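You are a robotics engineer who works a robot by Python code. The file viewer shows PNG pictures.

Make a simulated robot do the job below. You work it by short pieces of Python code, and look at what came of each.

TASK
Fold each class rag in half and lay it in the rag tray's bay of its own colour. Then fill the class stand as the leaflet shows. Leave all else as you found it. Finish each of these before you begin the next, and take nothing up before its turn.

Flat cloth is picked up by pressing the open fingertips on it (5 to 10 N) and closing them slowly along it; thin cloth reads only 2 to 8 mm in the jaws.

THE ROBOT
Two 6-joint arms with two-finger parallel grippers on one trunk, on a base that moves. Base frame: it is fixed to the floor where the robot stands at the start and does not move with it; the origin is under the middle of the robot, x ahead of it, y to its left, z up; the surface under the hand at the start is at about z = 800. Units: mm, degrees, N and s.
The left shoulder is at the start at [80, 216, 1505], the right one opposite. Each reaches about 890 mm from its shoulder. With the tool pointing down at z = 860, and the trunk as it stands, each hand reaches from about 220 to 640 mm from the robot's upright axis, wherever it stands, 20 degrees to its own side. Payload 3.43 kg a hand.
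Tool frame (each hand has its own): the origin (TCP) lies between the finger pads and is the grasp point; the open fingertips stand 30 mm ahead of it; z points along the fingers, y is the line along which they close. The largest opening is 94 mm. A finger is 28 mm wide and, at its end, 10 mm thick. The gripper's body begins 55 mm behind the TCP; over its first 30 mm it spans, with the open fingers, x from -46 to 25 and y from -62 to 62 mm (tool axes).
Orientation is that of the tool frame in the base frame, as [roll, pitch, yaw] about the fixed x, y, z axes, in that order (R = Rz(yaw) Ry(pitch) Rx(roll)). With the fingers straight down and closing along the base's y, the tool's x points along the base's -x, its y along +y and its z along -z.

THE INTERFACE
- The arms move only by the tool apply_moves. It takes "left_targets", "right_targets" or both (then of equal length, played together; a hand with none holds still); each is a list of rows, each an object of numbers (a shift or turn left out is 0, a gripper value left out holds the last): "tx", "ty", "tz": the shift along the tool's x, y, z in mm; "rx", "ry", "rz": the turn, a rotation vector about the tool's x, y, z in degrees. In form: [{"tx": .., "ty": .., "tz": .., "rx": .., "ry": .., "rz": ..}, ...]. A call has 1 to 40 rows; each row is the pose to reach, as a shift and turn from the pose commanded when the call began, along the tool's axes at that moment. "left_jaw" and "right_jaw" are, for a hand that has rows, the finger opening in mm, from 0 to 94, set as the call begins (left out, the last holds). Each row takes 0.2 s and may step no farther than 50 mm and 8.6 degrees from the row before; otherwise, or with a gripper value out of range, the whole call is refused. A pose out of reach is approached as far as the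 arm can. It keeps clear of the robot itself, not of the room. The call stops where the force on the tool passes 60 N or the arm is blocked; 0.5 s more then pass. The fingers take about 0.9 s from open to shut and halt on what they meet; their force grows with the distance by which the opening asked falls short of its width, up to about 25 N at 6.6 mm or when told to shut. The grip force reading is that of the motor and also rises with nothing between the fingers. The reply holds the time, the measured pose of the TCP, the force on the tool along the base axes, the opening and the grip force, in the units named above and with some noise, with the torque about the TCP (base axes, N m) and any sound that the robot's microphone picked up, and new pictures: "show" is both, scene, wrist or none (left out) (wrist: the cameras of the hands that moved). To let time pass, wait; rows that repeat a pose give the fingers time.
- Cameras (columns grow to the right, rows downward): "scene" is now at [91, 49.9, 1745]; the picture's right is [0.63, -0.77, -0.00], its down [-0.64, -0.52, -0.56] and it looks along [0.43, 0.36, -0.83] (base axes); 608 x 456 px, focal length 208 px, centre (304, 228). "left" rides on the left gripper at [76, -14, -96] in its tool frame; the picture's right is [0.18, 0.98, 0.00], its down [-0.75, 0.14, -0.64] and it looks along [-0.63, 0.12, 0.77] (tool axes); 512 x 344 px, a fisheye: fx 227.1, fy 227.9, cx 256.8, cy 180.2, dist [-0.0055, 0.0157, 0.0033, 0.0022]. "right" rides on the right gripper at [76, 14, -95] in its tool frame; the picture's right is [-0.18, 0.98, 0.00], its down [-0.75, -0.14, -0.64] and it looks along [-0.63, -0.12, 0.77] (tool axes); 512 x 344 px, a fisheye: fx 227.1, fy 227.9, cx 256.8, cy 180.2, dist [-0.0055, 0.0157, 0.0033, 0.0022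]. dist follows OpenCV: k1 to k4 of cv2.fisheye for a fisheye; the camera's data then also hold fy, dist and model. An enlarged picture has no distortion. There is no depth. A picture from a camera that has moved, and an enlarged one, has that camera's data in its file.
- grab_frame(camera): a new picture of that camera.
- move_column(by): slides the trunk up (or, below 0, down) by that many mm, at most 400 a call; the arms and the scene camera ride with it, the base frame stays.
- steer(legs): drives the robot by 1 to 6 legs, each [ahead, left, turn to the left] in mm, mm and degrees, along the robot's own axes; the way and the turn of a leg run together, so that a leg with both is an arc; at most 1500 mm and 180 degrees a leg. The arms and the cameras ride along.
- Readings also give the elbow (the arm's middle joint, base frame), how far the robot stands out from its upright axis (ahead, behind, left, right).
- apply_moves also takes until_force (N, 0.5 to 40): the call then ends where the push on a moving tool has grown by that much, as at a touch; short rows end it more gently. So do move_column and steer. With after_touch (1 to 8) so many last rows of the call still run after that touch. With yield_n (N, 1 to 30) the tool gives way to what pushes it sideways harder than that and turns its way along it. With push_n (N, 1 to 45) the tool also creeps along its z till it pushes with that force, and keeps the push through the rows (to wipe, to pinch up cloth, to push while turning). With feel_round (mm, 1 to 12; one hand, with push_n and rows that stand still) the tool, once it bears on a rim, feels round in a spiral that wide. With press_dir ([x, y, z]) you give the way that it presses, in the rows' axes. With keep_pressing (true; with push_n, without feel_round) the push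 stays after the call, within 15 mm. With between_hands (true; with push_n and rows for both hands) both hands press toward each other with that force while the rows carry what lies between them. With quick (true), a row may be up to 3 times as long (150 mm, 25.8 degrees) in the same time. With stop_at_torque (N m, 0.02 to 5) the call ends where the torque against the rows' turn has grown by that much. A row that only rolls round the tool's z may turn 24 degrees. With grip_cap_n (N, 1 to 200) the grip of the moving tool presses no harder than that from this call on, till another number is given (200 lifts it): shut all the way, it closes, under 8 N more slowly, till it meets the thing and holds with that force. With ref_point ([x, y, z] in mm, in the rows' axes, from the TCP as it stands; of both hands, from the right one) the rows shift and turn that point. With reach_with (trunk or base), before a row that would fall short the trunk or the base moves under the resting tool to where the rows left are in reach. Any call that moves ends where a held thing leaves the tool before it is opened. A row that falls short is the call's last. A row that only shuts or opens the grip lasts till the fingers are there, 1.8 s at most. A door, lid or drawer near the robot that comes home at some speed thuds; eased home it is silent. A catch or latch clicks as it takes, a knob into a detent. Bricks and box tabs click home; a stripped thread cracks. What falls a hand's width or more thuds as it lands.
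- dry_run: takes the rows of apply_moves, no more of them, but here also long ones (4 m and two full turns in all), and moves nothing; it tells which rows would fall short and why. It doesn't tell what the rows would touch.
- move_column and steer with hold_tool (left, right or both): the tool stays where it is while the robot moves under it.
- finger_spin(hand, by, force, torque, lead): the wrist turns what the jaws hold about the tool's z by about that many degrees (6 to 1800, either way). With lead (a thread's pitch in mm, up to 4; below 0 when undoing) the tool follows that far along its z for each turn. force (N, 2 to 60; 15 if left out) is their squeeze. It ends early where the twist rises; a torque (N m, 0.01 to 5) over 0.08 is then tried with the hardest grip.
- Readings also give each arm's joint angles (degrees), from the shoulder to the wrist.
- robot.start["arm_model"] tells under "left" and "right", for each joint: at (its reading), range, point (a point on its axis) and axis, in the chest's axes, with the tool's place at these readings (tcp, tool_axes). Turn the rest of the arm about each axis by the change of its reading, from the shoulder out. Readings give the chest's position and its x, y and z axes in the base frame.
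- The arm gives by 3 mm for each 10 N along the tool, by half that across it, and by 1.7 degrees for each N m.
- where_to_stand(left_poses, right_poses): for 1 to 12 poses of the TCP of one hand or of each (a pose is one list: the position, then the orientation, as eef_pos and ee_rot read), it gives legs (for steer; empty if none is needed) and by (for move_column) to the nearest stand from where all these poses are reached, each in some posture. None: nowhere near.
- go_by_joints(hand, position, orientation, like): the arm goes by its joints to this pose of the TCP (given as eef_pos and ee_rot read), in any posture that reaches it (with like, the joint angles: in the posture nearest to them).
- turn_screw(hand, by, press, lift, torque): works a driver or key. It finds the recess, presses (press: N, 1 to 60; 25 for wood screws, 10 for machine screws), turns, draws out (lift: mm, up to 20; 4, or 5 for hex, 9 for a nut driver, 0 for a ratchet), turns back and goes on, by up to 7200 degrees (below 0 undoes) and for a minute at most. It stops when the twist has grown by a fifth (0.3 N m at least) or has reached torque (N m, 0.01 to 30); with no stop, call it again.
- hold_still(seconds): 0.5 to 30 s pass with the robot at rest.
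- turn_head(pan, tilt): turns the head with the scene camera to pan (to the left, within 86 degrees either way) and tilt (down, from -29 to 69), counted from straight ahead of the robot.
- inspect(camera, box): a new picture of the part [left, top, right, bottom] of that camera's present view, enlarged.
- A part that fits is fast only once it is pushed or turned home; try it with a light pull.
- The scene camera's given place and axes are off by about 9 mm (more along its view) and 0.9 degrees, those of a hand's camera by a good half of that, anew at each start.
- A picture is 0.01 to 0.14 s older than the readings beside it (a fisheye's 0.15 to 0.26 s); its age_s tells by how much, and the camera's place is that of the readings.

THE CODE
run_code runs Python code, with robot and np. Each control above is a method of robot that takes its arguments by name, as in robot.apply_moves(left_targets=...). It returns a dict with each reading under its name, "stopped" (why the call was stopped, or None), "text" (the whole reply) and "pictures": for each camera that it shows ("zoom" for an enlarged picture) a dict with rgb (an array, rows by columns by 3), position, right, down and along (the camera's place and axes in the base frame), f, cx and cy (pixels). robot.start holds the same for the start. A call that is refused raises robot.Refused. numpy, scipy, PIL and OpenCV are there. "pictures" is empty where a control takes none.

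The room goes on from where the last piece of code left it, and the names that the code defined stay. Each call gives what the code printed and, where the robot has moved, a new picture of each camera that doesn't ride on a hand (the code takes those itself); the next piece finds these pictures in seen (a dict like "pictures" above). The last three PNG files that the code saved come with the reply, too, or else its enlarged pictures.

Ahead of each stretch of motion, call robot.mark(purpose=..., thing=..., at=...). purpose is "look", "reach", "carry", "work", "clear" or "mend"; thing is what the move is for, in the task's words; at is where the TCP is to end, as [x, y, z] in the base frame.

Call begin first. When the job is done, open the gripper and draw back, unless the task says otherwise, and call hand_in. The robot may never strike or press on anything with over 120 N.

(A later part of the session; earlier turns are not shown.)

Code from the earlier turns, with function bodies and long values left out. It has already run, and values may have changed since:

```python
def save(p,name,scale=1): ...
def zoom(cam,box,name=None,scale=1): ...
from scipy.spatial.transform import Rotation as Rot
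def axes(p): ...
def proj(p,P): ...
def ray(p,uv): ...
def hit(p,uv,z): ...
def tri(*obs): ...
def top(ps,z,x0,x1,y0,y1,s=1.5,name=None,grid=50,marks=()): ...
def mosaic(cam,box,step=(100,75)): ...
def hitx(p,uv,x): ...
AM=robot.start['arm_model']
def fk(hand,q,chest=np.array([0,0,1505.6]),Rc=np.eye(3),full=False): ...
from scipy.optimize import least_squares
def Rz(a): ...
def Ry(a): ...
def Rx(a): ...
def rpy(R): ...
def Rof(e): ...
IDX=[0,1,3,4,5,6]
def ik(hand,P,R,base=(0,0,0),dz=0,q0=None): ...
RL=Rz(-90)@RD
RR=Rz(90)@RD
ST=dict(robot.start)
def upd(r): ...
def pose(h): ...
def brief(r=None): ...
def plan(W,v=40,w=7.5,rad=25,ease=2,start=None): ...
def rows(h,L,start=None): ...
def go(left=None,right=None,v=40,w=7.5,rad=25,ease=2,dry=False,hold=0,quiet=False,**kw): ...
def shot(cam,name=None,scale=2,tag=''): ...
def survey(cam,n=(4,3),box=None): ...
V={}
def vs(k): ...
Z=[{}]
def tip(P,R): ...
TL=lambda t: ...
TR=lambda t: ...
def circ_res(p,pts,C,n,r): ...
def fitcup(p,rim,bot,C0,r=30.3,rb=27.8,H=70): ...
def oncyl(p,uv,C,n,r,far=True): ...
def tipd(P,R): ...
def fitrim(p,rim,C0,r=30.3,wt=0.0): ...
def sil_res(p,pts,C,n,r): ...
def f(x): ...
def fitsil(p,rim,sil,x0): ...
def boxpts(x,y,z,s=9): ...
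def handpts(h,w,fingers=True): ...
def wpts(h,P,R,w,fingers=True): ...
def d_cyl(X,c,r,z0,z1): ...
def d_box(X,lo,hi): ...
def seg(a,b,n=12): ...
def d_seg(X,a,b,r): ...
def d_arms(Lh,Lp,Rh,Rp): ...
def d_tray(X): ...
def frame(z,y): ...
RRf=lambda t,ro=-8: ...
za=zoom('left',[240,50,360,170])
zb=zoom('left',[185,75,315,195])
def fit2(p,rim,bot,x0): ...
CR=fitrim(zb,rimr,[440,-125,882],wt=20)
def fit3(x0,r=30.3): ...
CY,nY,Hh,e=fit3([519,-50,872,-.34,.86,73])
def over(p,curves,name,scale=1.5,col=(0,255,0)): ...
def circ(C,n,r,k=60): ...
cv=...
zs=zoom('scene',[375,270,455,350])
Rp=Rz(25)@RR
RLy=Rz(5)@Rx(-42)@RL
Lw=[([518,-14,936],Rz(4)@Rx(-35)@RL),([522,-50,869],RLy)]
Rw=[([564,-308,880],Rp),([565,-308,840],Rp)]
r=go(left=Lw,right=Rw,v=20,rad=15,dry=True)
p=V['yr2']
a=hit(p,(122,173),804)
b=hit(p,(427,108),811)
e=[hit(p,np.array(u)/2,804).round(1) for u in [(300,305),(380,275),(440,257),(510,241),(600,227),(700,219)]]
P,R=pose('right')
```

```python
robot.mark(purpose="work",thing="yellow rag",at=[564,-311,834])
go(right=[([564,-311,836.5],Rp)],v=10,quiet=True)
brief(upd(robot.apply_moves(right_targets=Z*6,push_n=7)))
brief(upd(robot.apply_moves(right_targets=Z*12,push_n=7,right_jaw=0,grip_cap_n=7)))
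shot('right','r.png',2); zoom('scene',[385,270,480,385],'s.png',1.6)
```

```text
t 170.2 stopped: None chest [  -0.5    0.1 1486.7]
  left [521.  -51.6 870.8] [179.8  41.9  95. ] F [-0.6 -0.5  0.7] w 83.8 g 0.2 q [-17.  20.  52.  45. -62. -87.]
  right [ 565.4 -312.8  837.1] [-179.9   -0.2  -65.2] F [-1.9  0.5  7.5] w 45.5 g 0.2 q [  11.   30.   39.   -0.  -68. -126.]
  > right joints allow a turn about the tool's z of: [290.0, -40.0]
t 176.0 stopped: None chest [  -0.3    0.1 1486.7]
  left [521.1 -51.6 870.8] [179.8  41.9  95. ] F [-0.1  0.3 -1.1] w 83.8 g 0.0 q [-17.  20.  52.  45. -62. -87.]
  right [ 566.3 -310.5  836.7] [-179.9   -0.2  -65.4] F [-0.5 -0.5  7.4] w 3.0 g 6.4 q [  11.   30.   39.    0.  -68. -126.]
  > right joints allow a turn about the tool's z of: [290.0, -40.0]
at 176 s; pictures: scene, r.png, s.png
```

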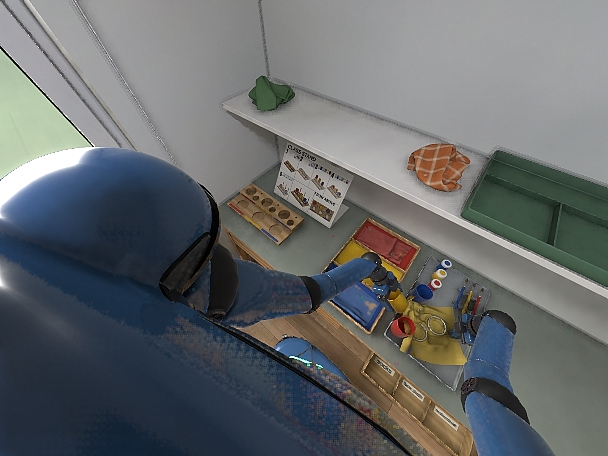

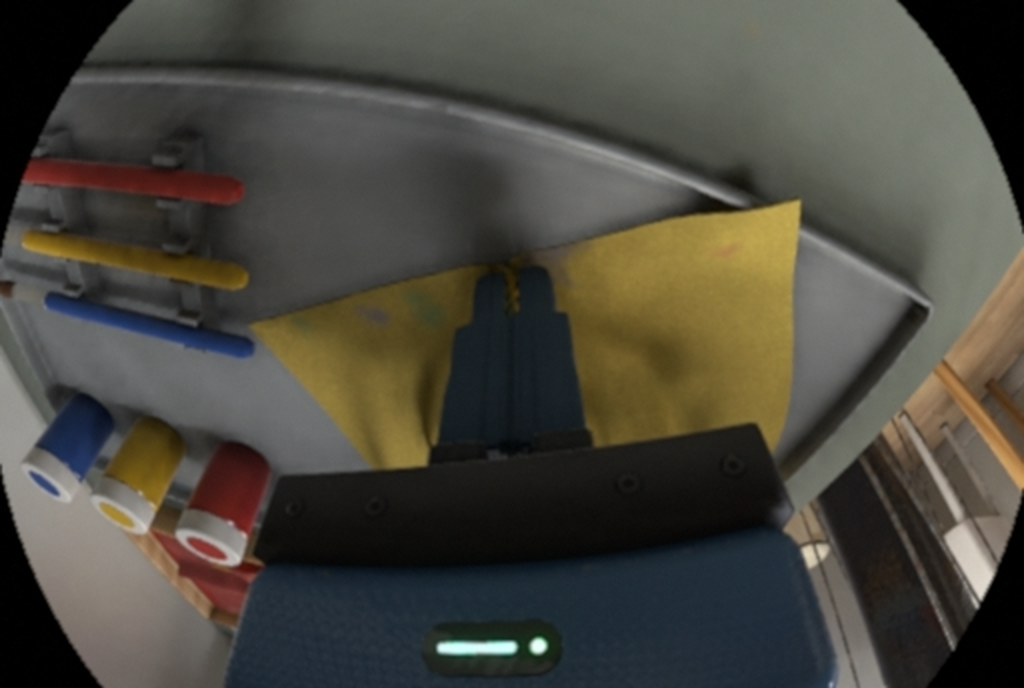

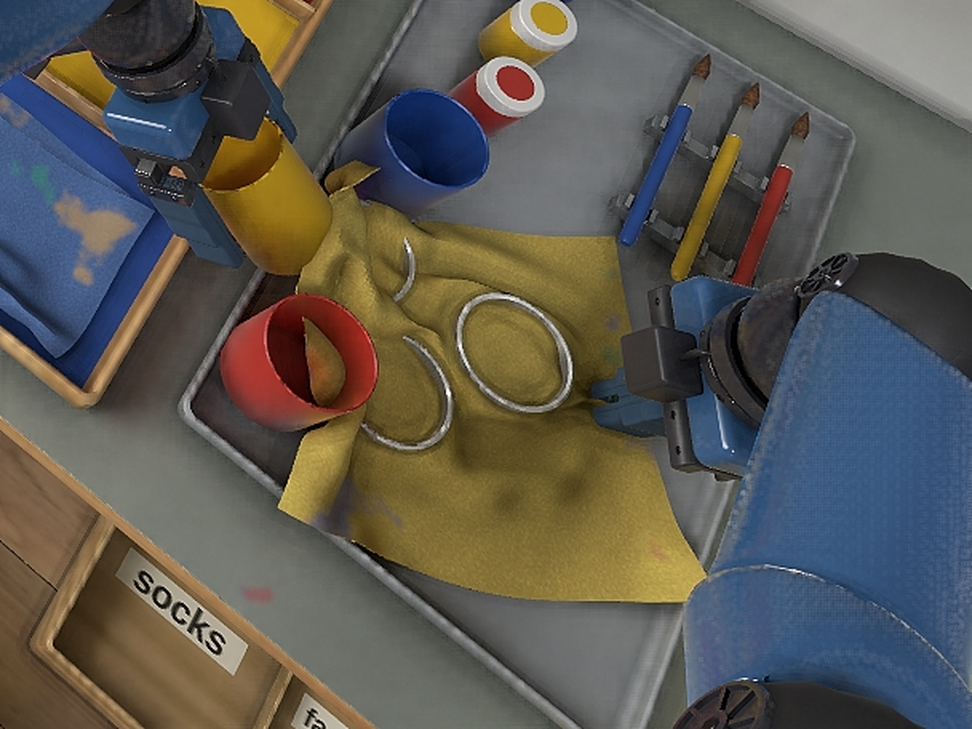

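```python
robot.mark(purpose="carry",thing="yellow rag",at=[540,-250,935])
go(right=[([560,-298,862],Rp),([548,-270,900],Rp),([540,-250,935],Rp)],v=10,rad=10,grip_cap_n=22)
shot('right','r.png',2); zoom('scene',[385,270,480,385],'s.png',1.6)
```

```text
t 179.2 stopped: None chest [   0.6    0.9 1487.5]
  left [522.5 -51.3 869.6] [179.9  41.9  95. ] F [ 0.5 -0.2  0.2] w 83.8 g 0.0 q [-17.  20.  52.  45. -62. -87.]
  right [ 538.4 -252.   932. ] [-179.8    0.2  -64.9] F [ 0.2  0.7 -0.3] w 2.5 g 24.8 q [   5.   17.   78.    0.  -94. -120.]
  > right joints allow a turn about the tool's z of: [290.0, -50.0]
at 179 s; pictures: scene, r.png, s.png
```

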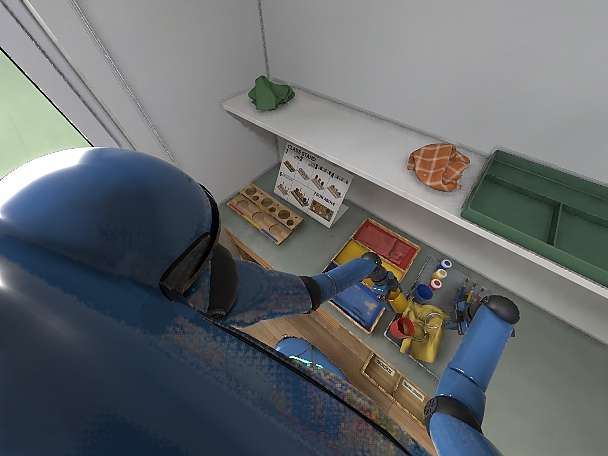

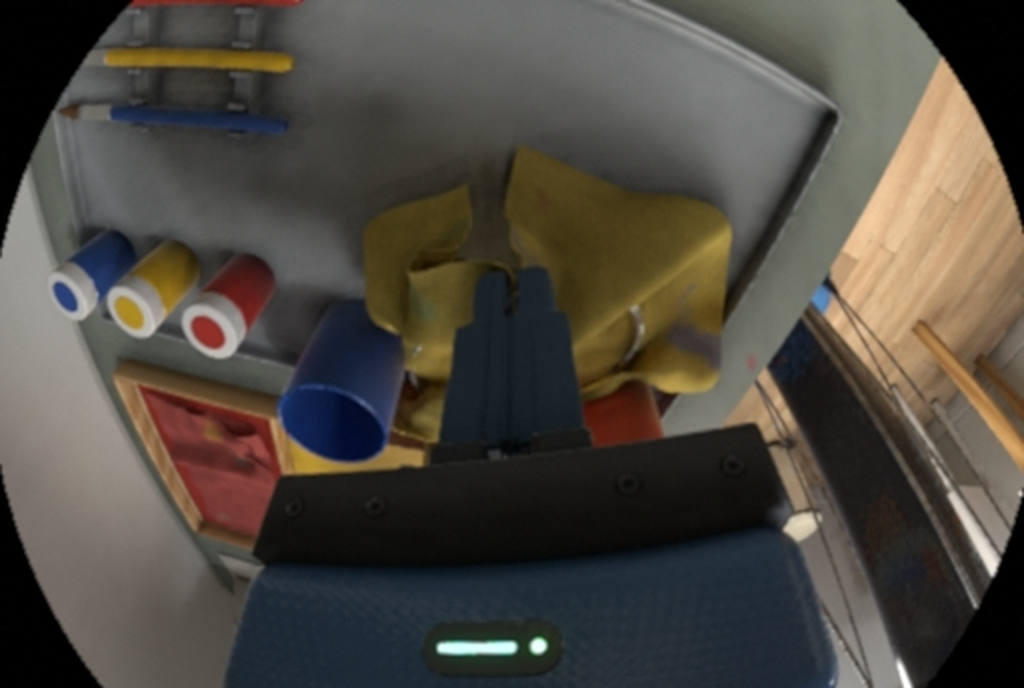

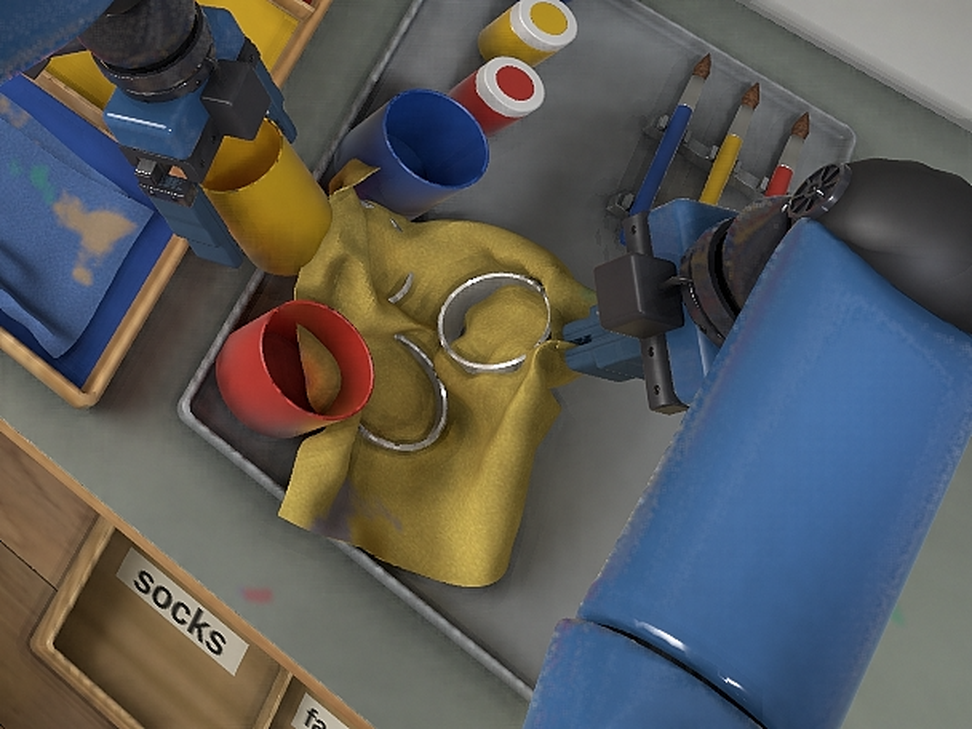

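```python
zs=zoom('scene',[412,298,456,342],'a.png',1.8); zoom('right',[170,60,380,230],'b.png',1.8); zoom('left',[175,100,255,200],'c.png',1.2)
```

```text
at 179 s; pictures: a.png, b.png, c.png
```

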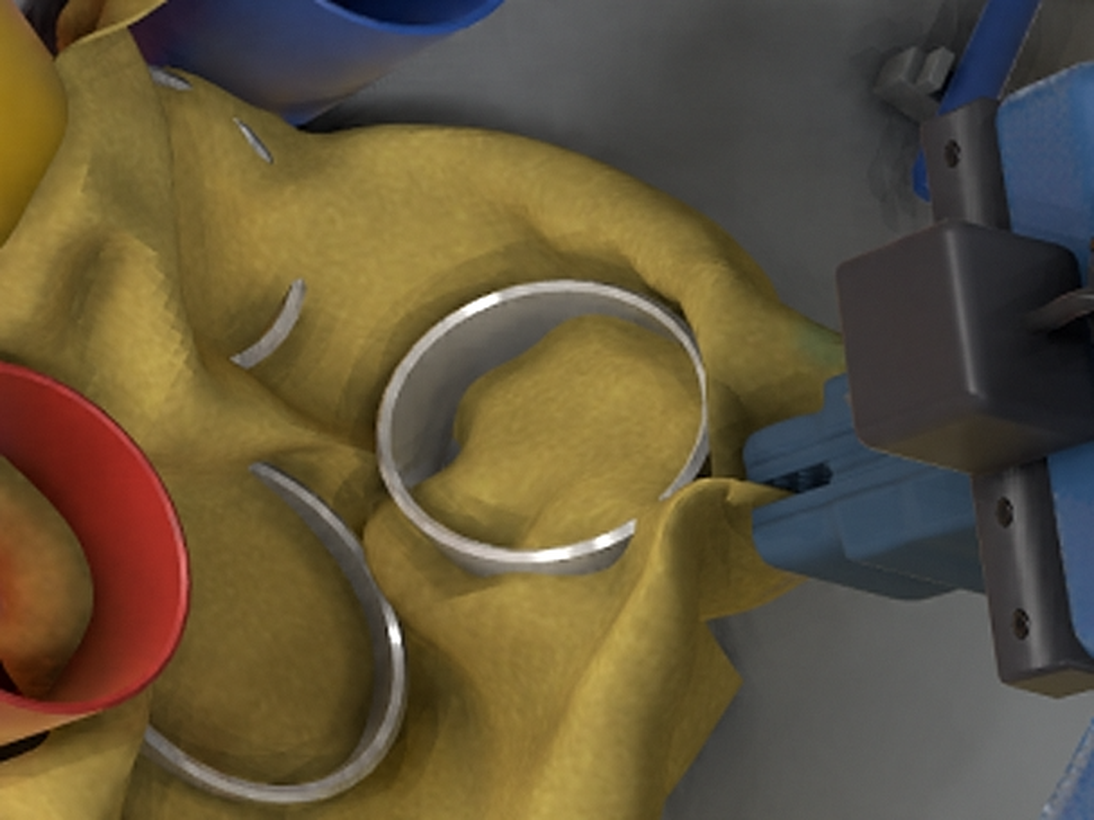

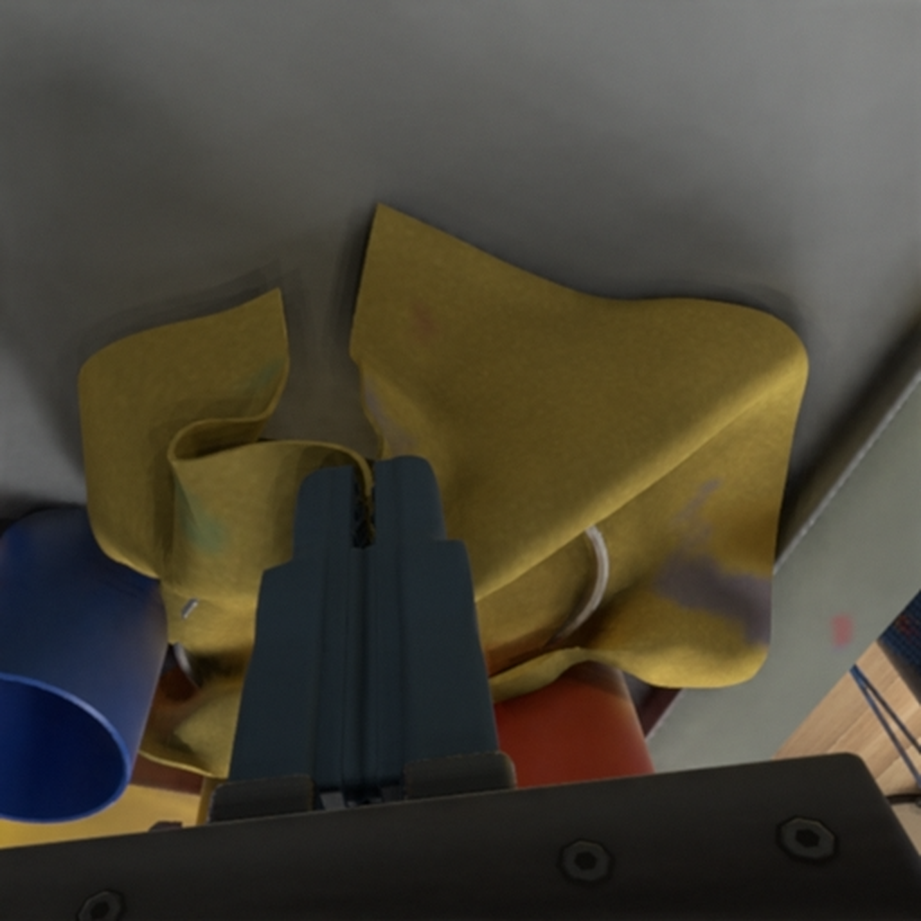

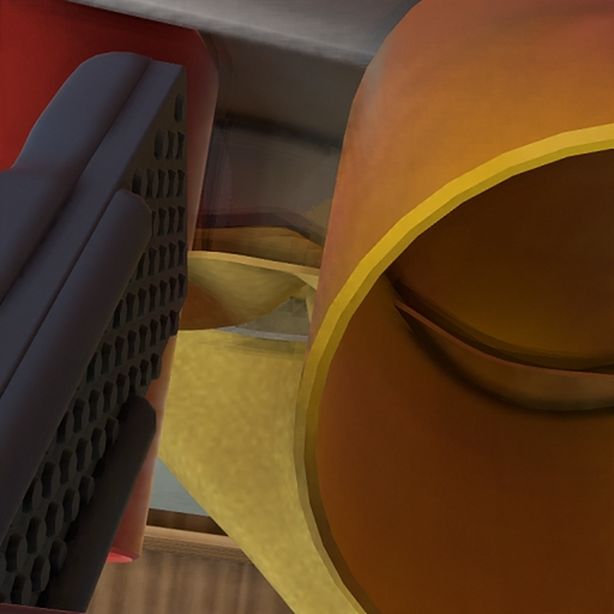

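```python
r=upd(robot.hold_still(seconds=2)); print(r['text'])
zs2=zoom('scene',[412,298,456,342],'a.png',1.8)
pts=np.array([(565,280),(650,300),(703,360),(707,440),(670,500),(560,562),(470,550),(395,490),(377,420),(410,345),(480,297)])/1.8
print(fitrim(zs,pts,[540,-240,840],r=33))
```

```text
time_s: 181.3
left_eef_pos: [522.5, -51.3, 869.6]
left_ee_rot: [179.9, 41.9, 95.0]
left_wrist_force: [0.3, -0.2, 0.2]
left_mean force: [-0.17, 0.04, 0.03]
left_ft_torque: [-0.01, -0.01, -0.01]
left_gripper_width: 83.8
left_grip_force: 0.1
left_joint angles: [-16.9, 20.0, 0.0, 51.6, 44.6, -61.7, -86.6]
left_elbow: [232.7, 169.5, 1159.5]
right_eef_pos: [538.4, -252.1, 931.9]
right_ee_rot: [-179.8, 0.2, -64.9]
right_wrist_force: [0.3, 0.8, -0.5]
right_mean force: [0.09, -0.03, -0.76]
right_ft_torque: [0.01, -0.05, 0.03]
right_gripper_width: 2.5
right_grip_force: 25.2
right_joint angles: [4.6, 16.7, 0.0, 77.6, 0.3, -94.3, -119.7]
right_elbow: [221.2, -227.9, 1150.4]
trunk travel left (down, up): [-818.0, 22.0]
robot x, y, heading: [3.7, -2.7, 0.1]
stands out: [592.0, 332.0, 304.0, 353.0]
chest position: [0.6, 1.0, 1487.5]
chest axes: [[1.0, 0.0, -0.0003], [0.0, 1.0, 0.0001], [0.0003, -0.0001, 1.0]]
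head pan, tilt: [39.3, 55.8]
(array([ 526.1, -236.3,  868.5]), array([-50. , -35.5]), np.float64(0.7562997012967898))
at 181 s; pictures: scene, a.png
```

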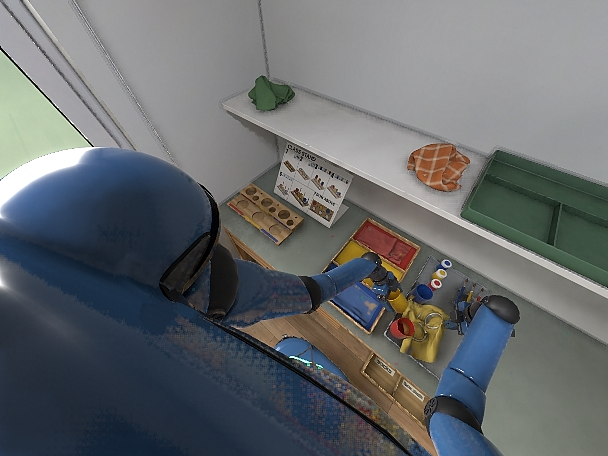

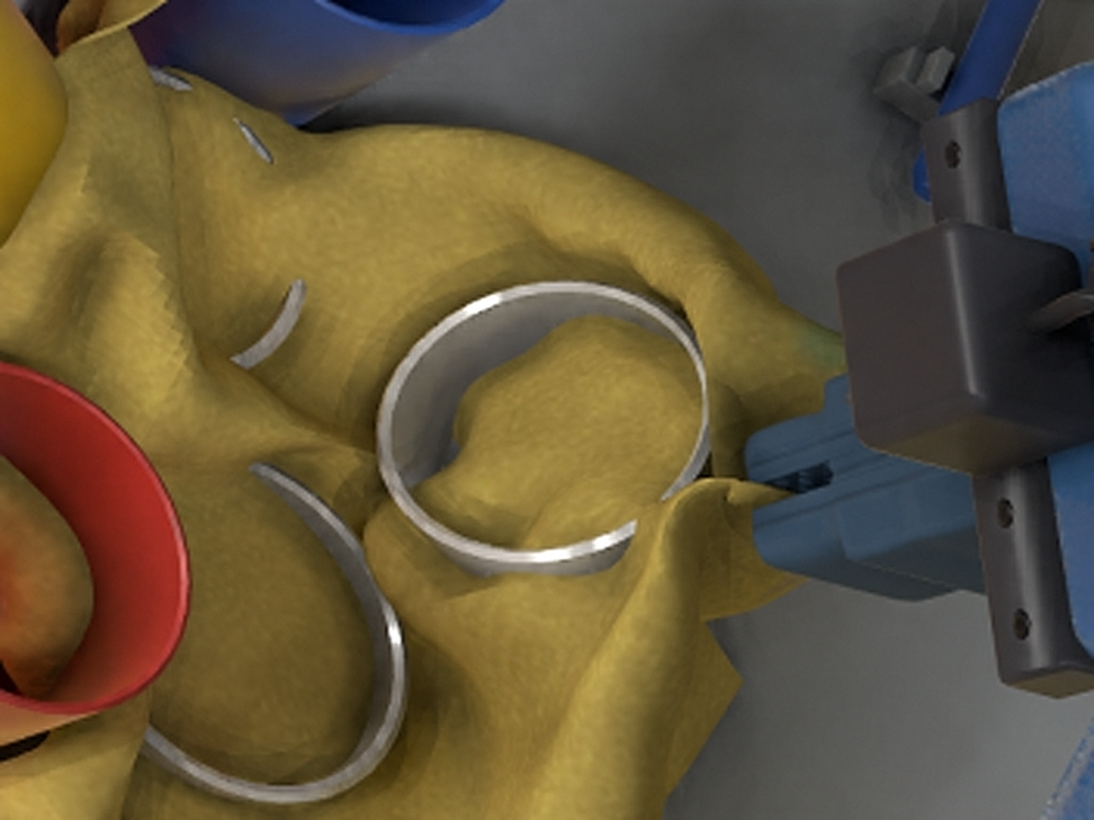

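```python
print(fitrim(zs,pts,[540,-230,840],r=33,wt=0))
def fitrim0(p,rim,C0,n0,r):
    def f(x):
        n=np.array([x[3],x[4],1.]);n/=np.linalg.norm(n)
        return circ_res(p,rim,x[:3],n,r)
    s=least_squares(f,np.r_[C0,n0[0]/n0[2],n0[1]/n0[2]]); n=np.r_[s.x[3:],1];n/=np.linalg.norm(n); return s.x[:3],n*100,np.abs(s.fun).max()
print(fitrim0(zs,pts,[540,-240,840],[-.2,.75,.6],33))
V['yr3']=survey('right',(4,3))
top(vs('yr3'),806,400,700,-380,-120,3,'t.png',50)
CB=np.array([614,-137]);CRd=np.array([444,-127]);CYr=np.array([521,-42,875.]);nYc=np.array([-.08,.76,.645])
def d_ycup(X):
    a=(X-CYr)@nYc; rr=np.linalg.norm(X-CYr-np.outer(a,nYc),axis=1)-31; b=np.maximum(a,-80-a)
    return (np.hypot(np.maximum(rr,0),np.maximum(b,0))+np.minimum(np.maximum(rr,b),0)).min()
def d_env(X): return min(d_cyl(X,CB,31,800,886),d_cyl(X,CRd,31,800,886),d_ycup(X),d_tray(X),d_box(X,(672,-190,800),(835,-140,880)),d_box(X,(650,-345,800),(830,-262,826)))
DZ=ST['chest position'][2]-1505.6
res=[]
for yl_ in(-30,0,25,50):
  for tl in(5,12,20):
    for fl in(0,12):
      RLx=Ry(-fl)@Rz(yl_)@Rx(-tl)@RL; PLx=tip([543,-228,807],RLx)[0]; XL=wpts('left',PLx,RLx,0); ql,el,pl=ik('left',PLx,RLx,dz=DZ)
      for tr in(35,50):
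        RRx=Rz(15)@Rx(tr)@RR; PRx=tip([548,-274,862],RRx)[0]; XR=wpts('right',PRx,RRx,3); qr,er,pr=ik('right',PRx,RRx,dz=DZ)
        res.append((yl_,tl,fl,tr,round(el),round(er),round(d_env(XL)),round(d_env(XR)),round(d_arms(XL,pl,XR,pr))))
for r_ in res: print(r_)
```

```text
(array([ 617.7, -295.5,  688.6]), array([-20.5,  41.5]), np.float64(6.608458406131582))
(array([ 526.5, -235.2,  868.6]), array([-2.7, 83.2, 55.3]), np.float64(0.7415087152158435))
(-30, 5, 0, 35, 83, 5, 22, 89, 9)
(-30, 5, 0, 50, 83, 44, 22, 75, 14)
(-30, 5, 12, 35, 61, 5, 29, 89, 4)
(-30, 5, 12, 50, 61, 44, 29, 75, 12)
(-30, 12, 0, 35, 82, 5, 9, 89, 19)
(-30, 12, 0, 50, 82, 44, 9, 75, 24)
(-30, 12, 12, 35, 57, 5, 20, 89, 15)
(-30, 12, 12, 50, 57, 44, 20, 75, 21)
(-30, 20, 0, 35, 83, 5, -8, 89, 28)
(-30, 20, 0, 50, 83, 44, -8, 75, 31)
(-30, 20, 12, 35, 57, 5, 4, 89, 26)
(-30, 20, 12, 50, 57, 44, 4, 75, 31)
(0, 5, 0, 35, 77, 5, 30, 89, 10)
(0, 5, 0, 50, 77, 44, 30, 75, 17)
(0, 5, 12, 35, 56, 5, 22, 89, 15)
(0, 5, 12, 50, 56, 44, 22, 75, 22)
(0, 12, 0, 35, 66, 5, 20, 89, 21)
(0, 12, 0, 50, 66, 44, 20, 75, 27)
(0, 12, 12, 35, 45, 5, 19, 89, 26)
(0, 12, 12, 50, 45, 44, 19, 75, 33)
(0, 20, 0, 35, 58, 5, 6, 89, 34)
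(0, 20, 0, 50, 58, 44, 6, 75, 40)
(0, 20, 12, 35, 37, 5, 8, 89, 36)
(0, 20, 12, 50, 37, 44, 8, 75, 39)
(25, 5, 0, 35, 74, 5, 15, 89, 11)
(25, 5, 0, 50, 74, 44, 15, 75, 18)
(25, 5, 12, 35, 54, 5, 5, 89, 13)
(25, 5, 12, 50, 54, 44, 5, 75, 20)
(25, 12, 0, 35, 58, 5, 9, 89, 22)
(25, 12, 0, 50, 58, 44, 9, 75, 28)
(25, 12, 12, 35, 40, 5, -9, 89, 25)
(25, 12, 12, 50, 40, 44, -9, 75, 31)
(25, 20, 0, 35, 43, 5, -8, 89, 35)
(25, 20, 0, 50, 43, 44, -8, 75, 39)
(25, 20, 12, 35, 28, 5, -26, 89, 39)
(25, 20, 12, 50, 28, 44, -26, 75, 44)
(50, 5, 0, 35, 73, 5, 23, 89, 9)
(50, 5, 0, 50, 73, 44, 23, 75, 13)
(50, 5, 12, 35, 54, 5, 4, 89, 15)
(50, 5, 12, 50, 54, 44, 4, 75, 22)
(50, 12, 0, 35, 56, 5, 9, 89, 18)
(50, 12, 0, 50, 56, 44, 9, 75, 24)
(50, 12, 12, 35, 41, 5, -6, 89, 24)
(50, 12, 12, 50, 41, 44, -6, 75, 30)
(50, 20, 0, 35, 39, 5, -8, 89, 29)
(50, 20, 0, 50, 39, 44, -8, 75, 32)
(50, 20, 12, 35, 29, 5, -11, 89, 34)
(50, 20, 12, 50, 29, 44, -11, 75, 37)
at 181 s; pictures: t.png
```

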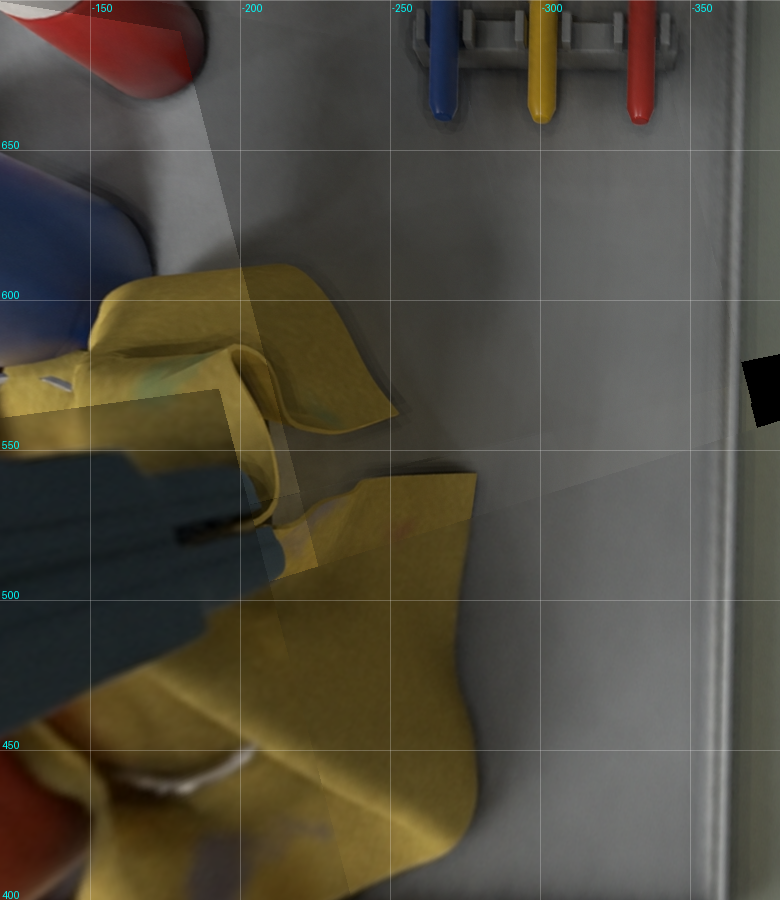

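```python
for DZ in(-140,-170,-200):
  print('dz',DZ)
  for tl,fl in((8,6),(12,10)):
    RLx=Ry(-fl)@Rx(-tl)@RL
    for nm,pl_,pr_ in(('D3a',[543,-230,807],[548,-274,852]),('D3b',[543,-230,807],[548,-274,892]),('D2',[485,-182,807],[500,-230,950]),('D1',[547,-140,807],[545,-190,975])):
      PLx=tip(pl_,RLx)[0]; XL=wpts('left',PLx,RLx,0); ql,el,pl=ik('left',PLx,RLx,dz=DZ)
      for tr in(45,60):
        RRx=Rz(15)@Rx(tr)@RR; PRx=tip(pr_,RRx)[0]; XR=wpts('right',PRx,RRx,3); qr,er,pr=ik('right',PRx,RRx,dz=DZ)
        print(' ',nm,(tl,fl,tr),'err',round(el),round(er),'env',round(d_env(XL)),round(d_env(XR)),'arms',round(d_arms(XL,pl,XR,pr)),qr[IDX].round())
```

```text
dz -140
  D3a (8, 6, 45) err 2 0 env 30 73 arms 24 [  23.   37.   46.   36. -110. -124.]
  D3a (8, 6, 60) err 2 15 env 30 52 arms 27 [  26.   50.   12.   43. -104. -136.]
  D3b (8, 6, 45) err 2 7 env 30 104 arms 3 [  23.   36.   53.   38. -115. -119.]
  D3b (8, 6, 60) err 2 0 env 30 90 arms 3 [  26.   47.   24.   45. -112. -130.]
  D2 (8, 6, 45) err 0 66 env -3 105 arms 12 [  19.   23.   80.   46. -115. -105.]
  D2 (8, 6, 60) err 0 67 env -3 105 arms 15 [  22.   27.   64.   57. -115. -108.]
  D1 (8, 6, 45) err 0 48 env -2 94 arms 26 [  14.   29.   75.   47. -115. -100.]
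  D1 (8, 6, 60) err 0 43 env -2 91 arms 25 [  17.   33.   62.   59. -115. -102.]
  D3a (12, 10, 45) err 0 0 env 22 73 arms 27 [  23.   37.   46.   36. -110. -124.]
  D3a (12, 10, 60) err 0 15 env 22 52 arms 30 [  26.   50.   12.   43. -104. -136.]
  D3b (12, 10, 45) err 0 7 env 22 104 arms 9 [  23.   36.   53.   38. -115. -119.]
  D3b (12, 10, 60) err 0 0 env 22 90 arms 9 [  26.   47.   24.   45. -112. -130.]
  D2 (12, 10, 45) err 0 66 env -9 105 arms 23 [  19.   23.   80.   46. -115. -105.]
  D2 (12, 10, 60) err 0 67 env -9 105 arms 27 [  22.   27.   64.   57. -115. -108.]
  D1 (12, 10, 45) err 0 48 env -4 94 arms 34 [  14.   29.   75.   47. -115. -100.]
  D1 (12, 10, 60) err 0 43 env -4 91 arms 35 [  17.   33.   62.   59. -115. -102.]
dz -170
  D3a (8, 6, 45) err 0 0 env 30 73 arms 24 [  23.   35.   54.   38. -115. -120.]
  D3a (8, 6, 60) err 0 2 env 30 52 arms 27 [  26.   52.   12.   43. -107. -135.]
  D3b (8, 6, 45) err 0 27 env 30 104 arms 3 [  23.   38.   53.   39. -115. -118.]
  D3b (8, 6, 60) err 0 12 env 30 90 arms 3 [  26.   48.   26.   46. -115. -127.]
  D2 (8, 6, 45) err 0 83 env -3 105 arms 12 [  19.   22.   84.   48. -115. -101.]
  D2 (8, 6, 60) err 0 81 env -3 105 arms 15 [  22.   25.   73.   61. -115. -101.]
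  D1 (8, 6, 45) err 0 65 env -2 94 arms 26 [  14.   30.   79.   50. -115.  -96.]
  D1 (8, 6, 60) err 0 57 env -2 91 arms 25 [  17.   32.   68.   62. -115.  -97.]
  D3a (12, 10, 45) err 0 0 env 22 73 arms 27 [  23.   35.   54.   38. -115. -120.]
  D3a (12, 10, 60) err 0 2 env 22 52 arms 30 [  26.   52.   12.   43. -107. -135.]
  D3b (12, 10, 45) err 0 27 env 22 104 arms 9 [  23.   38.   53.   39. -115. -118.]
  D3b (12, 10, 60) err 0 12 env 22 90 arms 9 [  26.   48.   26.   46. -115. -127.]
  D2 (12, 10, 45) err 0 83 env -9 105 arms 23 [  19.   22.   84.   48. -115. -101.]
  D2 (12, 10, 60) err 0 81 env -9 105 arms 27 [  22.   25.   73.   61. -115. -101.]
  D1 (12, 10, 45) err 0 65 env -4 94 arms 34 [  14.   30.   79.   50. -115.  -96.]
  D1 (12, 10, 60) err 0 57 env -4 91 arms 35 [  17.   32.   68.   62. -115.  -97.]
dz -200
  D3a (8, 6, 45) err 0 21 env 30 73 arms 24 [  23.   37.   53.   39. -115. -118.]
  D3a (8, 6, 60) err 0 6 env 30 52 arms 27 [  26.   47.   28.   46. -115. -127.]
  D3b (8, 6, 45) err 0 47 env 30 104 arms 3 [  22.   40.   52.   41. -115. -116.]
  D3b (8, 6, 60) err 0 27 env 30 90 arms 3 [  26.   54.   18.   46. -115. -129.]
  D2 (8, 6, 45) err 0 98 env -3 105 arms 12 [  19.   22.   89.   51. -115.  -97.]
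  D2 (8, 6, 60) err 0 94 env -3 105 arms 15 [  21.   24.   80.   65. -115.  -95.]
  D1 (8, 6, 45) err 0 80 env -2 94 arms 26 [  13.   30.   82.   52. -115.  -92.]
  D1 (8, 6, 60) err 0 69 env -2 91 arms 25 [  17.   31.   74.   66. -115.  -91.]
  D3a (12, 10, 45) err 0 21 env 22 73 arms 27 [  23.   37.   53.   39. -115. -118.]
  D3a (12, 10, 60) err 0 6 env 22 52 arms 30 [  26.   47.   28.   46. -115. -127.]
  D3b (12, 10, 45) err 0 47 env 22 104 arms 9 [  22.   40.   52.   41. -115. -116.]
  D3b (12, 10, 60) err 0 27 env 22 90 arms 9 [  26.   54.   18.   46. -115. -129.]
  D2 (12, 10, 45) err 0 98 env -9 105 arms 23 [  19.   22.   89.   51. -115.  -97.]
  D2 (12, 10, 60) err 0 94 env -9 105 arms 27 [  21.   24.   80.   65. -115.  -95.]
  D1 (12, 10, 45) err 0 80 env -4 94 arms 34 [  13.   30.   82.   52. -115.  -92.]
  D1 (12, 10, 60) err 0 69 env -4 91 arms 35 [  17.   31.   74.   66. -115.  -91.]
at 181 s; pictures: none, as the robot has not moved
```

```python
import itertools,time
def Rt(base,yaw,tilt,az):
    # tool tilted by `tilt` so that it points toward azimuth az (deg), on top of a yaw about the vertical
    ax=np.array([np.sin(np.radians(az)),-np.cos(np.radians(az)),0.])
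    return Rot.from_rotvec(ax*np.radians(tilt)).as_matrix()@Rz(yaw)@base
RG={h:np.array(AM[h]['range'])[IDX] for h in('left','right')}
def margin(h,q): x=q[IDX]; return float(min((x-RG[h][:,0]).min(),(RG[h][:,1]-x).min()))
def cands(h,tp,base,dz,opts,w):
    o=[];q0=None
    for yaw,tilt,az in opts:
        R=Rt(RL if h=='left' else RR,yaw,tilt,az);P=tip(tp,R)[0];X=wpts(h,P,R,w);de=d_env(X)
        if de<6: continue
        q,e,pts=ik(h,P,R,base=base,dz=dz,q0=np.array(ST[h+'_joint angles']))
        if e<1 and margin(h,q)>3 and q[IDX][2]>20: o.append(((yaw,tilt,az),X,pts,de,margin(h,q)))
    return o
optL=[(y,t,a) for y in(-20,0,20) for t,a in((0,0),(8,-90),(10,-50),(15,-50),(15,-80),(10,-120))]
optR=[(y,t,a) for y in(25,) for t,a in((30,90),(45,90),(55,90),(35,65),(45,65),(55,65),(45,45),(55,45))]
t0=time.time()
for base,dz in(((0,-150,0),-60),((0,-150,0),-100),((0,-200,0),-60)):
  print(base,dz)
  for nm,pl_,pr_ in(('D3a',[543,-230,807],[548,-274,852]),('D3b',[543,-230,807],[548,-274,892]),('D2',[485,-185,807],[500,-230,950]),('D1',[547,-142,807],[545,-190,975])):
    A=cands('left',pl_,base,dz,optL,0);B=cands('right',pr_,base,dz,optR,3)
    s=sorted([(min(a[3],d_arms(a[1],a[2],b[1],b[2])),a[0],b[0],round(a[4]),round(b[4])) for a in A for b in B],reverse=True)
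    print(' ',nm,len(A),len(B),[(round(x[0]),)+x[1:] for x in s[:2]])
print(time.time()-t0)
```

```text
(0, -150, 0) -60
  D3a 13 8 [(27, (0, 10, -50), (25, 55, 90), 45, 28), (26, (0, 8, -90), (25, 55, 90), 34, 28)]
  D3b 13 8 [(11, (-20, 15, -50), (25, 55, 65), 51, 35), (11, (-20, 15, -50), (25, 45, 65), 51, 36)]
  D2 4 8 [(7, (20, 10, -120), (25, 55, 90), 33, 16), (6, (20, 10, -120), (25, 45, 90), 33, 15)]
  D1 1 8 [(6, (20, 0, 0), (25, 55, 90), 38, 20), (6, (20, 0, 0), (25, 55, 65), 38, 39)]
(0, -150, 0) -100
  D3a 16 8 [(27, (0, 10, -50), (25, 55, 90), 39, 22), (26, (0, 8, -90), (25, 55, 90), 36, 22)]
  D3b 16 8 [(11, (-20, 15, -50), (25, 55, 65), 42, 34), (11, (-20, 15, -50), (25, 45, 65), 42, 31)]
  D2 4 8 [(7, (20, 10, -120), (25, 55, 90), 25, 12), (6, (20, 10, -120), (25, 45, 90), 25, 10)]
  D1 1 8 [(6, (20, 0, 0), (25, 55, 90), 29, 16), (6, (20, 0, 0), (25, 55, 65), 29, 34)]
(0, -200, 0) -60
  D3a 16 8 [(27, (0, 10, -50), (25, 55, 90), 44, 32), (26, (0, 8, -90), (25, 55, 90), 41, 32)]
  D3b 16 8 [(11, (-20, 15, -50), (25, 55, 65), 47, 40), (11, (-20, 15, -50), (25, 45, 65), 47, 41)]
  D2 4 8 [(7, (20, 10, -120), (25, 55, 90), 30, 22), (6, (20, 10, -120), (25, 45, 90), 30, 20)]
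  D1 1 8 [(6, (20, 0, 0), (25, 55, 90), 35, 25), (6, (20, 0, 0), (25, 55, 65), 35, 44)]
9.239866971969604
at 181 s; pictures: none, as the robot has not moved
```

```python
robot.mark(purpose="mend",thing="yellow rag",at=[545,-302,875])
RLp=Rt(RL,0,10,-50)
Rw=[tip([545,-268,885],Rt(RR,25,12,70)),tip([549,-282,866],Rt(RR,25,25,70)),tip([551,-288,848],Rt(RR,25,36,70))]
Lw=[([519,-20,905],RLy),([524,-28,955],Rt(RL,2,25,-80)),([535,-60,975],RLp)]
r=go(left=Lw,right=Rw,v=20,w=6,rad=12,dry=True)
if 'short' not in r['text']:
    go(left=Lw,right=Rw,v=20,w=6,rad=12)
    shot('right','r.png',2); shot('left','l.png',2); zoom('scene',[385,270,480,385],'s.png',1.6)
```

```text
dry 11 rows: every row is in reach
t 183.8 stopped: None chest [   0.5    0.6 1487.5]
  left [534.5 -59.5 975.6] [173.8   7.9  89.5] F [-0.3 -0.3 -0.4] w 83.8 g 0.2 q [-30.  23.  75.   4. -89. -60.]
  right [ 546.5 -304.   872.4] [-153.1   24.6  -58.8] F [ 0.2 -0.4 -0.3] w 2.5 g 25.0 q [  25.   23.   49.   36.  -79. -150.]
  > left joints allow a turn about the tool's z of: [110.0, -230.0]
  > right joints allow a turn about the tool's z of: [320.0, -20.0]
at 184 s; pictures: scene, r.png, l.png, s.png
```

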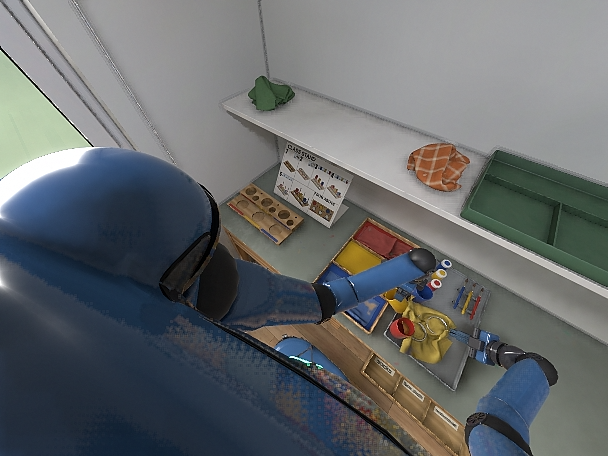

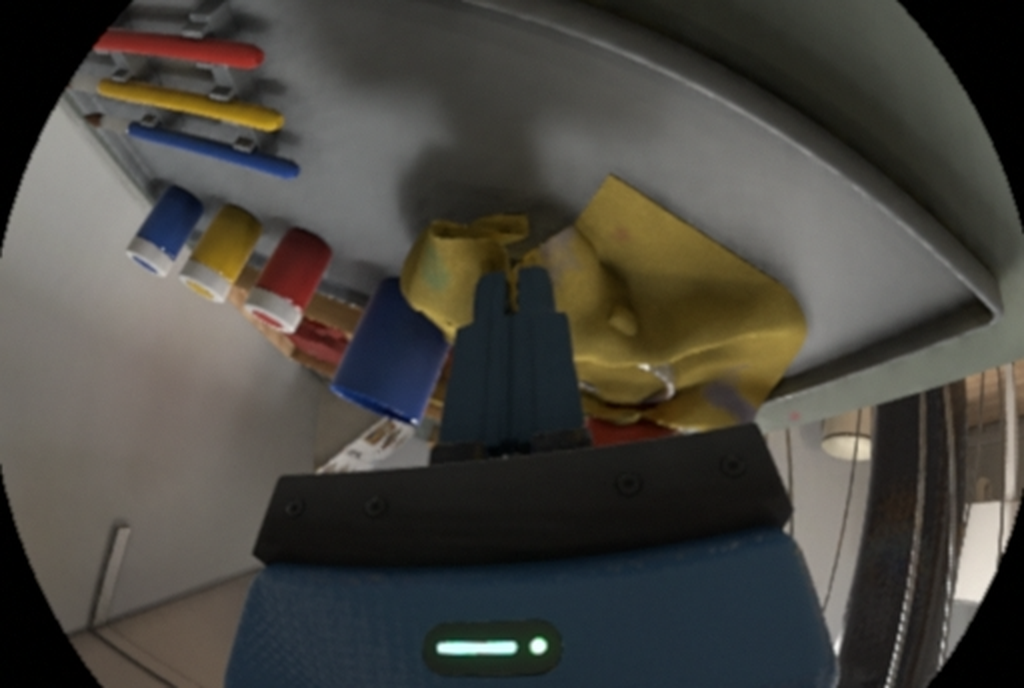

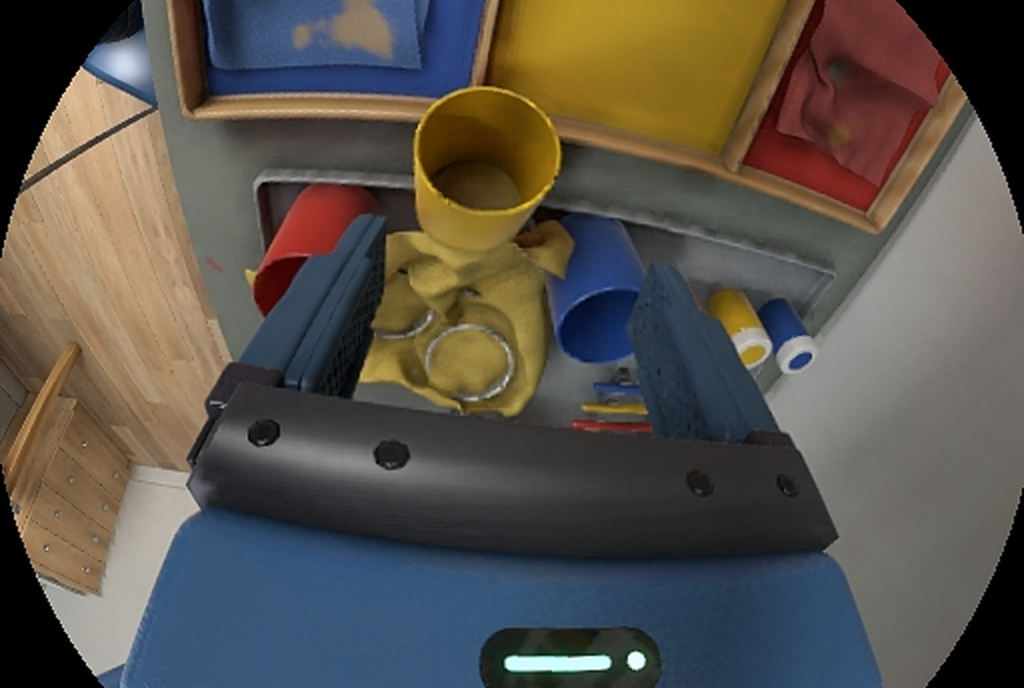

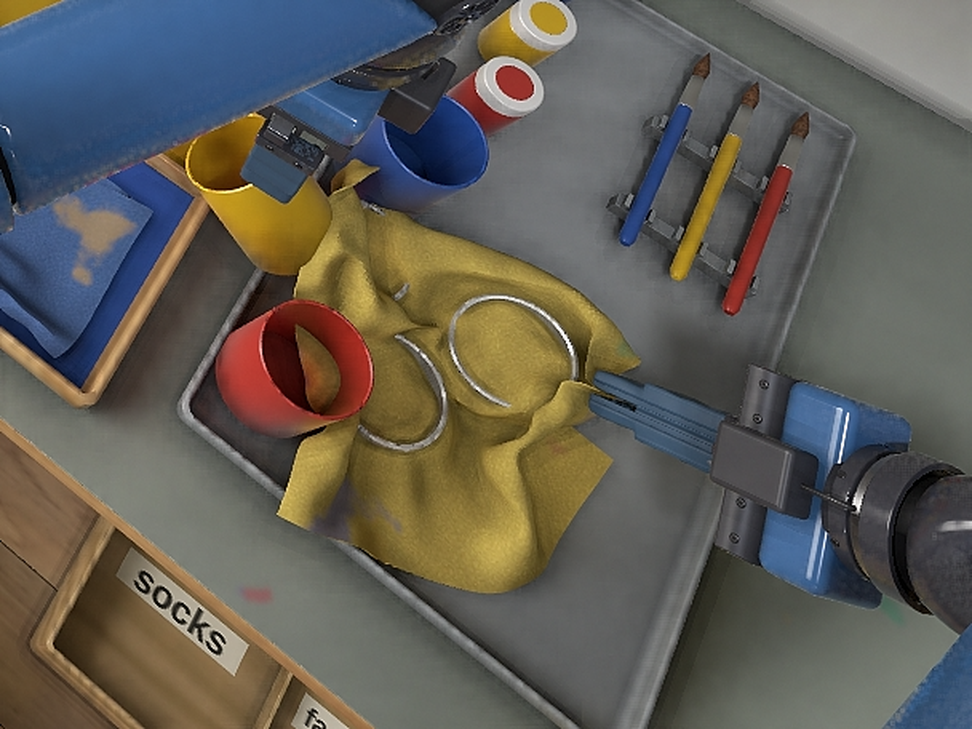

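```python
V['yl3']=survey('left',(4,3))
zl=zoom('left',[180,105,300,215],'a.png',1.8); zr=zoom('right',[190,80,340,200],'b.png',1.6); zs=zoom('scene',[412,298,460,350],'c.png',1.6)
```

```text
at 184 s; pictures: a.png, b.png, c.png
```

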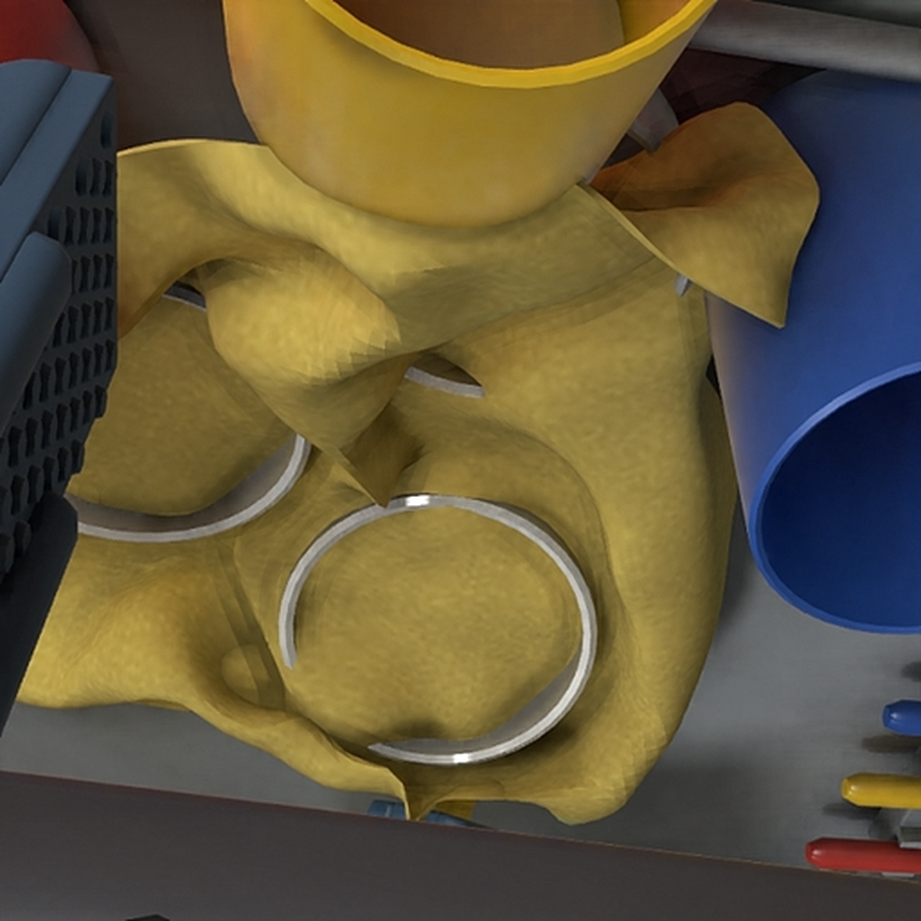

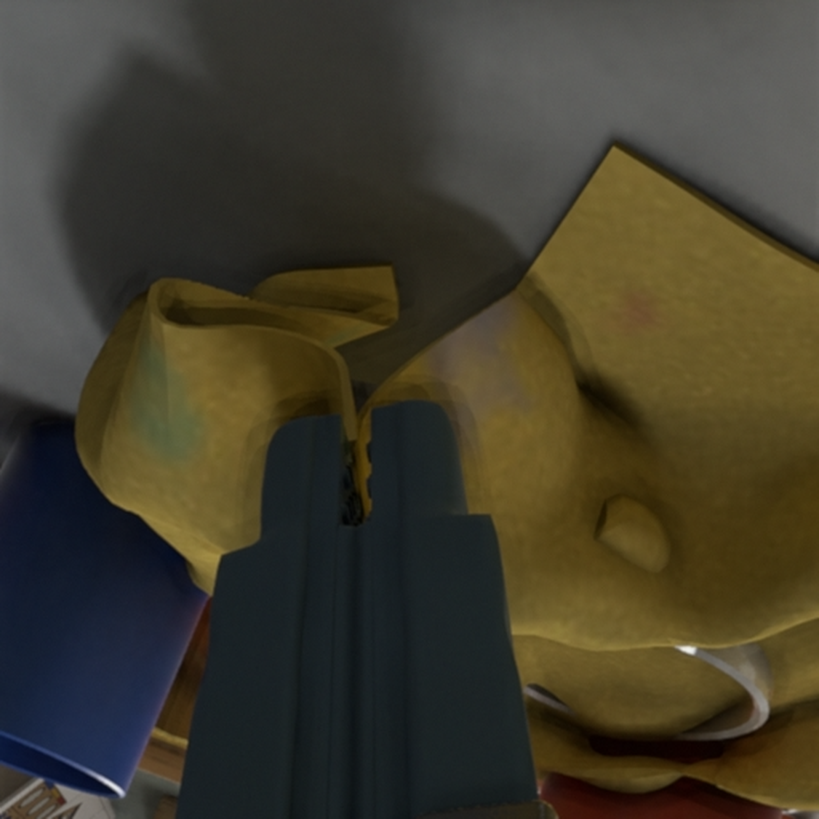

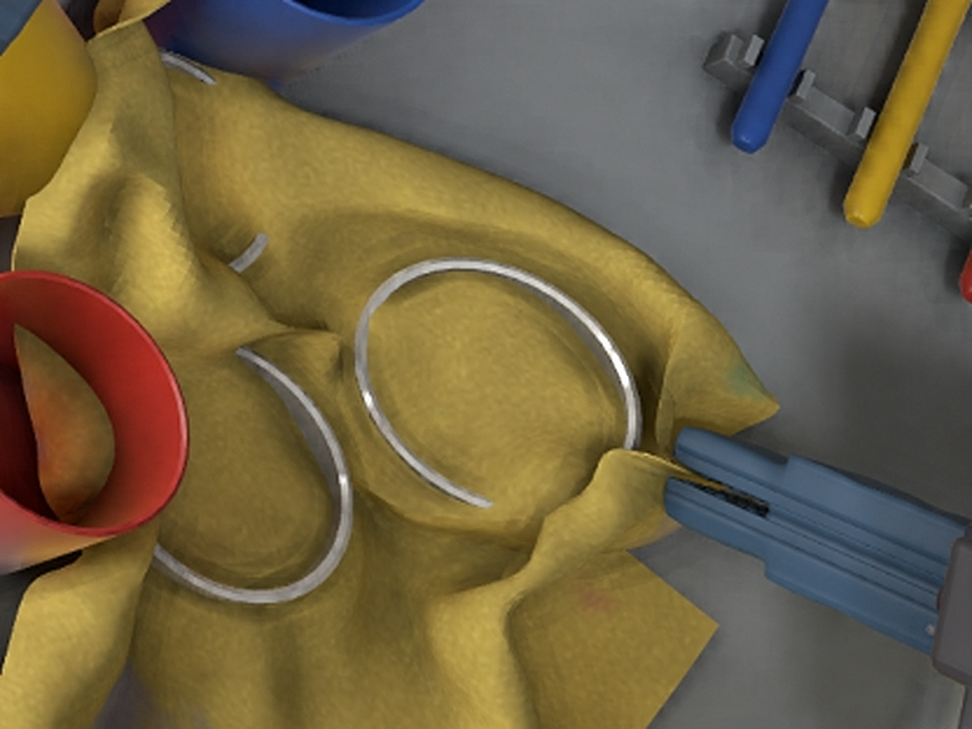

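```python
pts=np.array([(283,640),(290,570),(335,520),(420,493),(500,505),(565,550),(596,625),(580,700),(530,747),(460,765),(390,755)])/1.8
print(fitrim0(zl,pts,[543,-232,828],[0,.2,1],33)); print(fitrim0(zl,pts,[543,-232,828],[0,.2,1],34.5))
print('far flap corner',hit(zr,np.array([390,267])/1.6,806),hit(zr,np.array([285,270])/1.6,806),hit(zr,np.array([400,318])/1.6,806),'near corner',hit(zr,np.array([614,146])/1.6,806))
top(vs('yl3'),828,400,700,-340,-60,3,'t.png',50)
```

```text
(array([ 543.3, -224.6,  838.5]), array([-16.7,  29.1,  94.2]), np.float64(0.33172966779304147))
(array([ 544.8, -236.2,  828.4]), array([-16.7,  29.1,  94.2]), np.float64(0.34680827274032566))
far flap corner [ 559.3 -272.1  806. ] [ 575.7 -260.9  806. ] [ 555.3 -260.3  806. ] near corner [ 537.2 -311.3  806. ]
at 184 s; pictures: t.png
```

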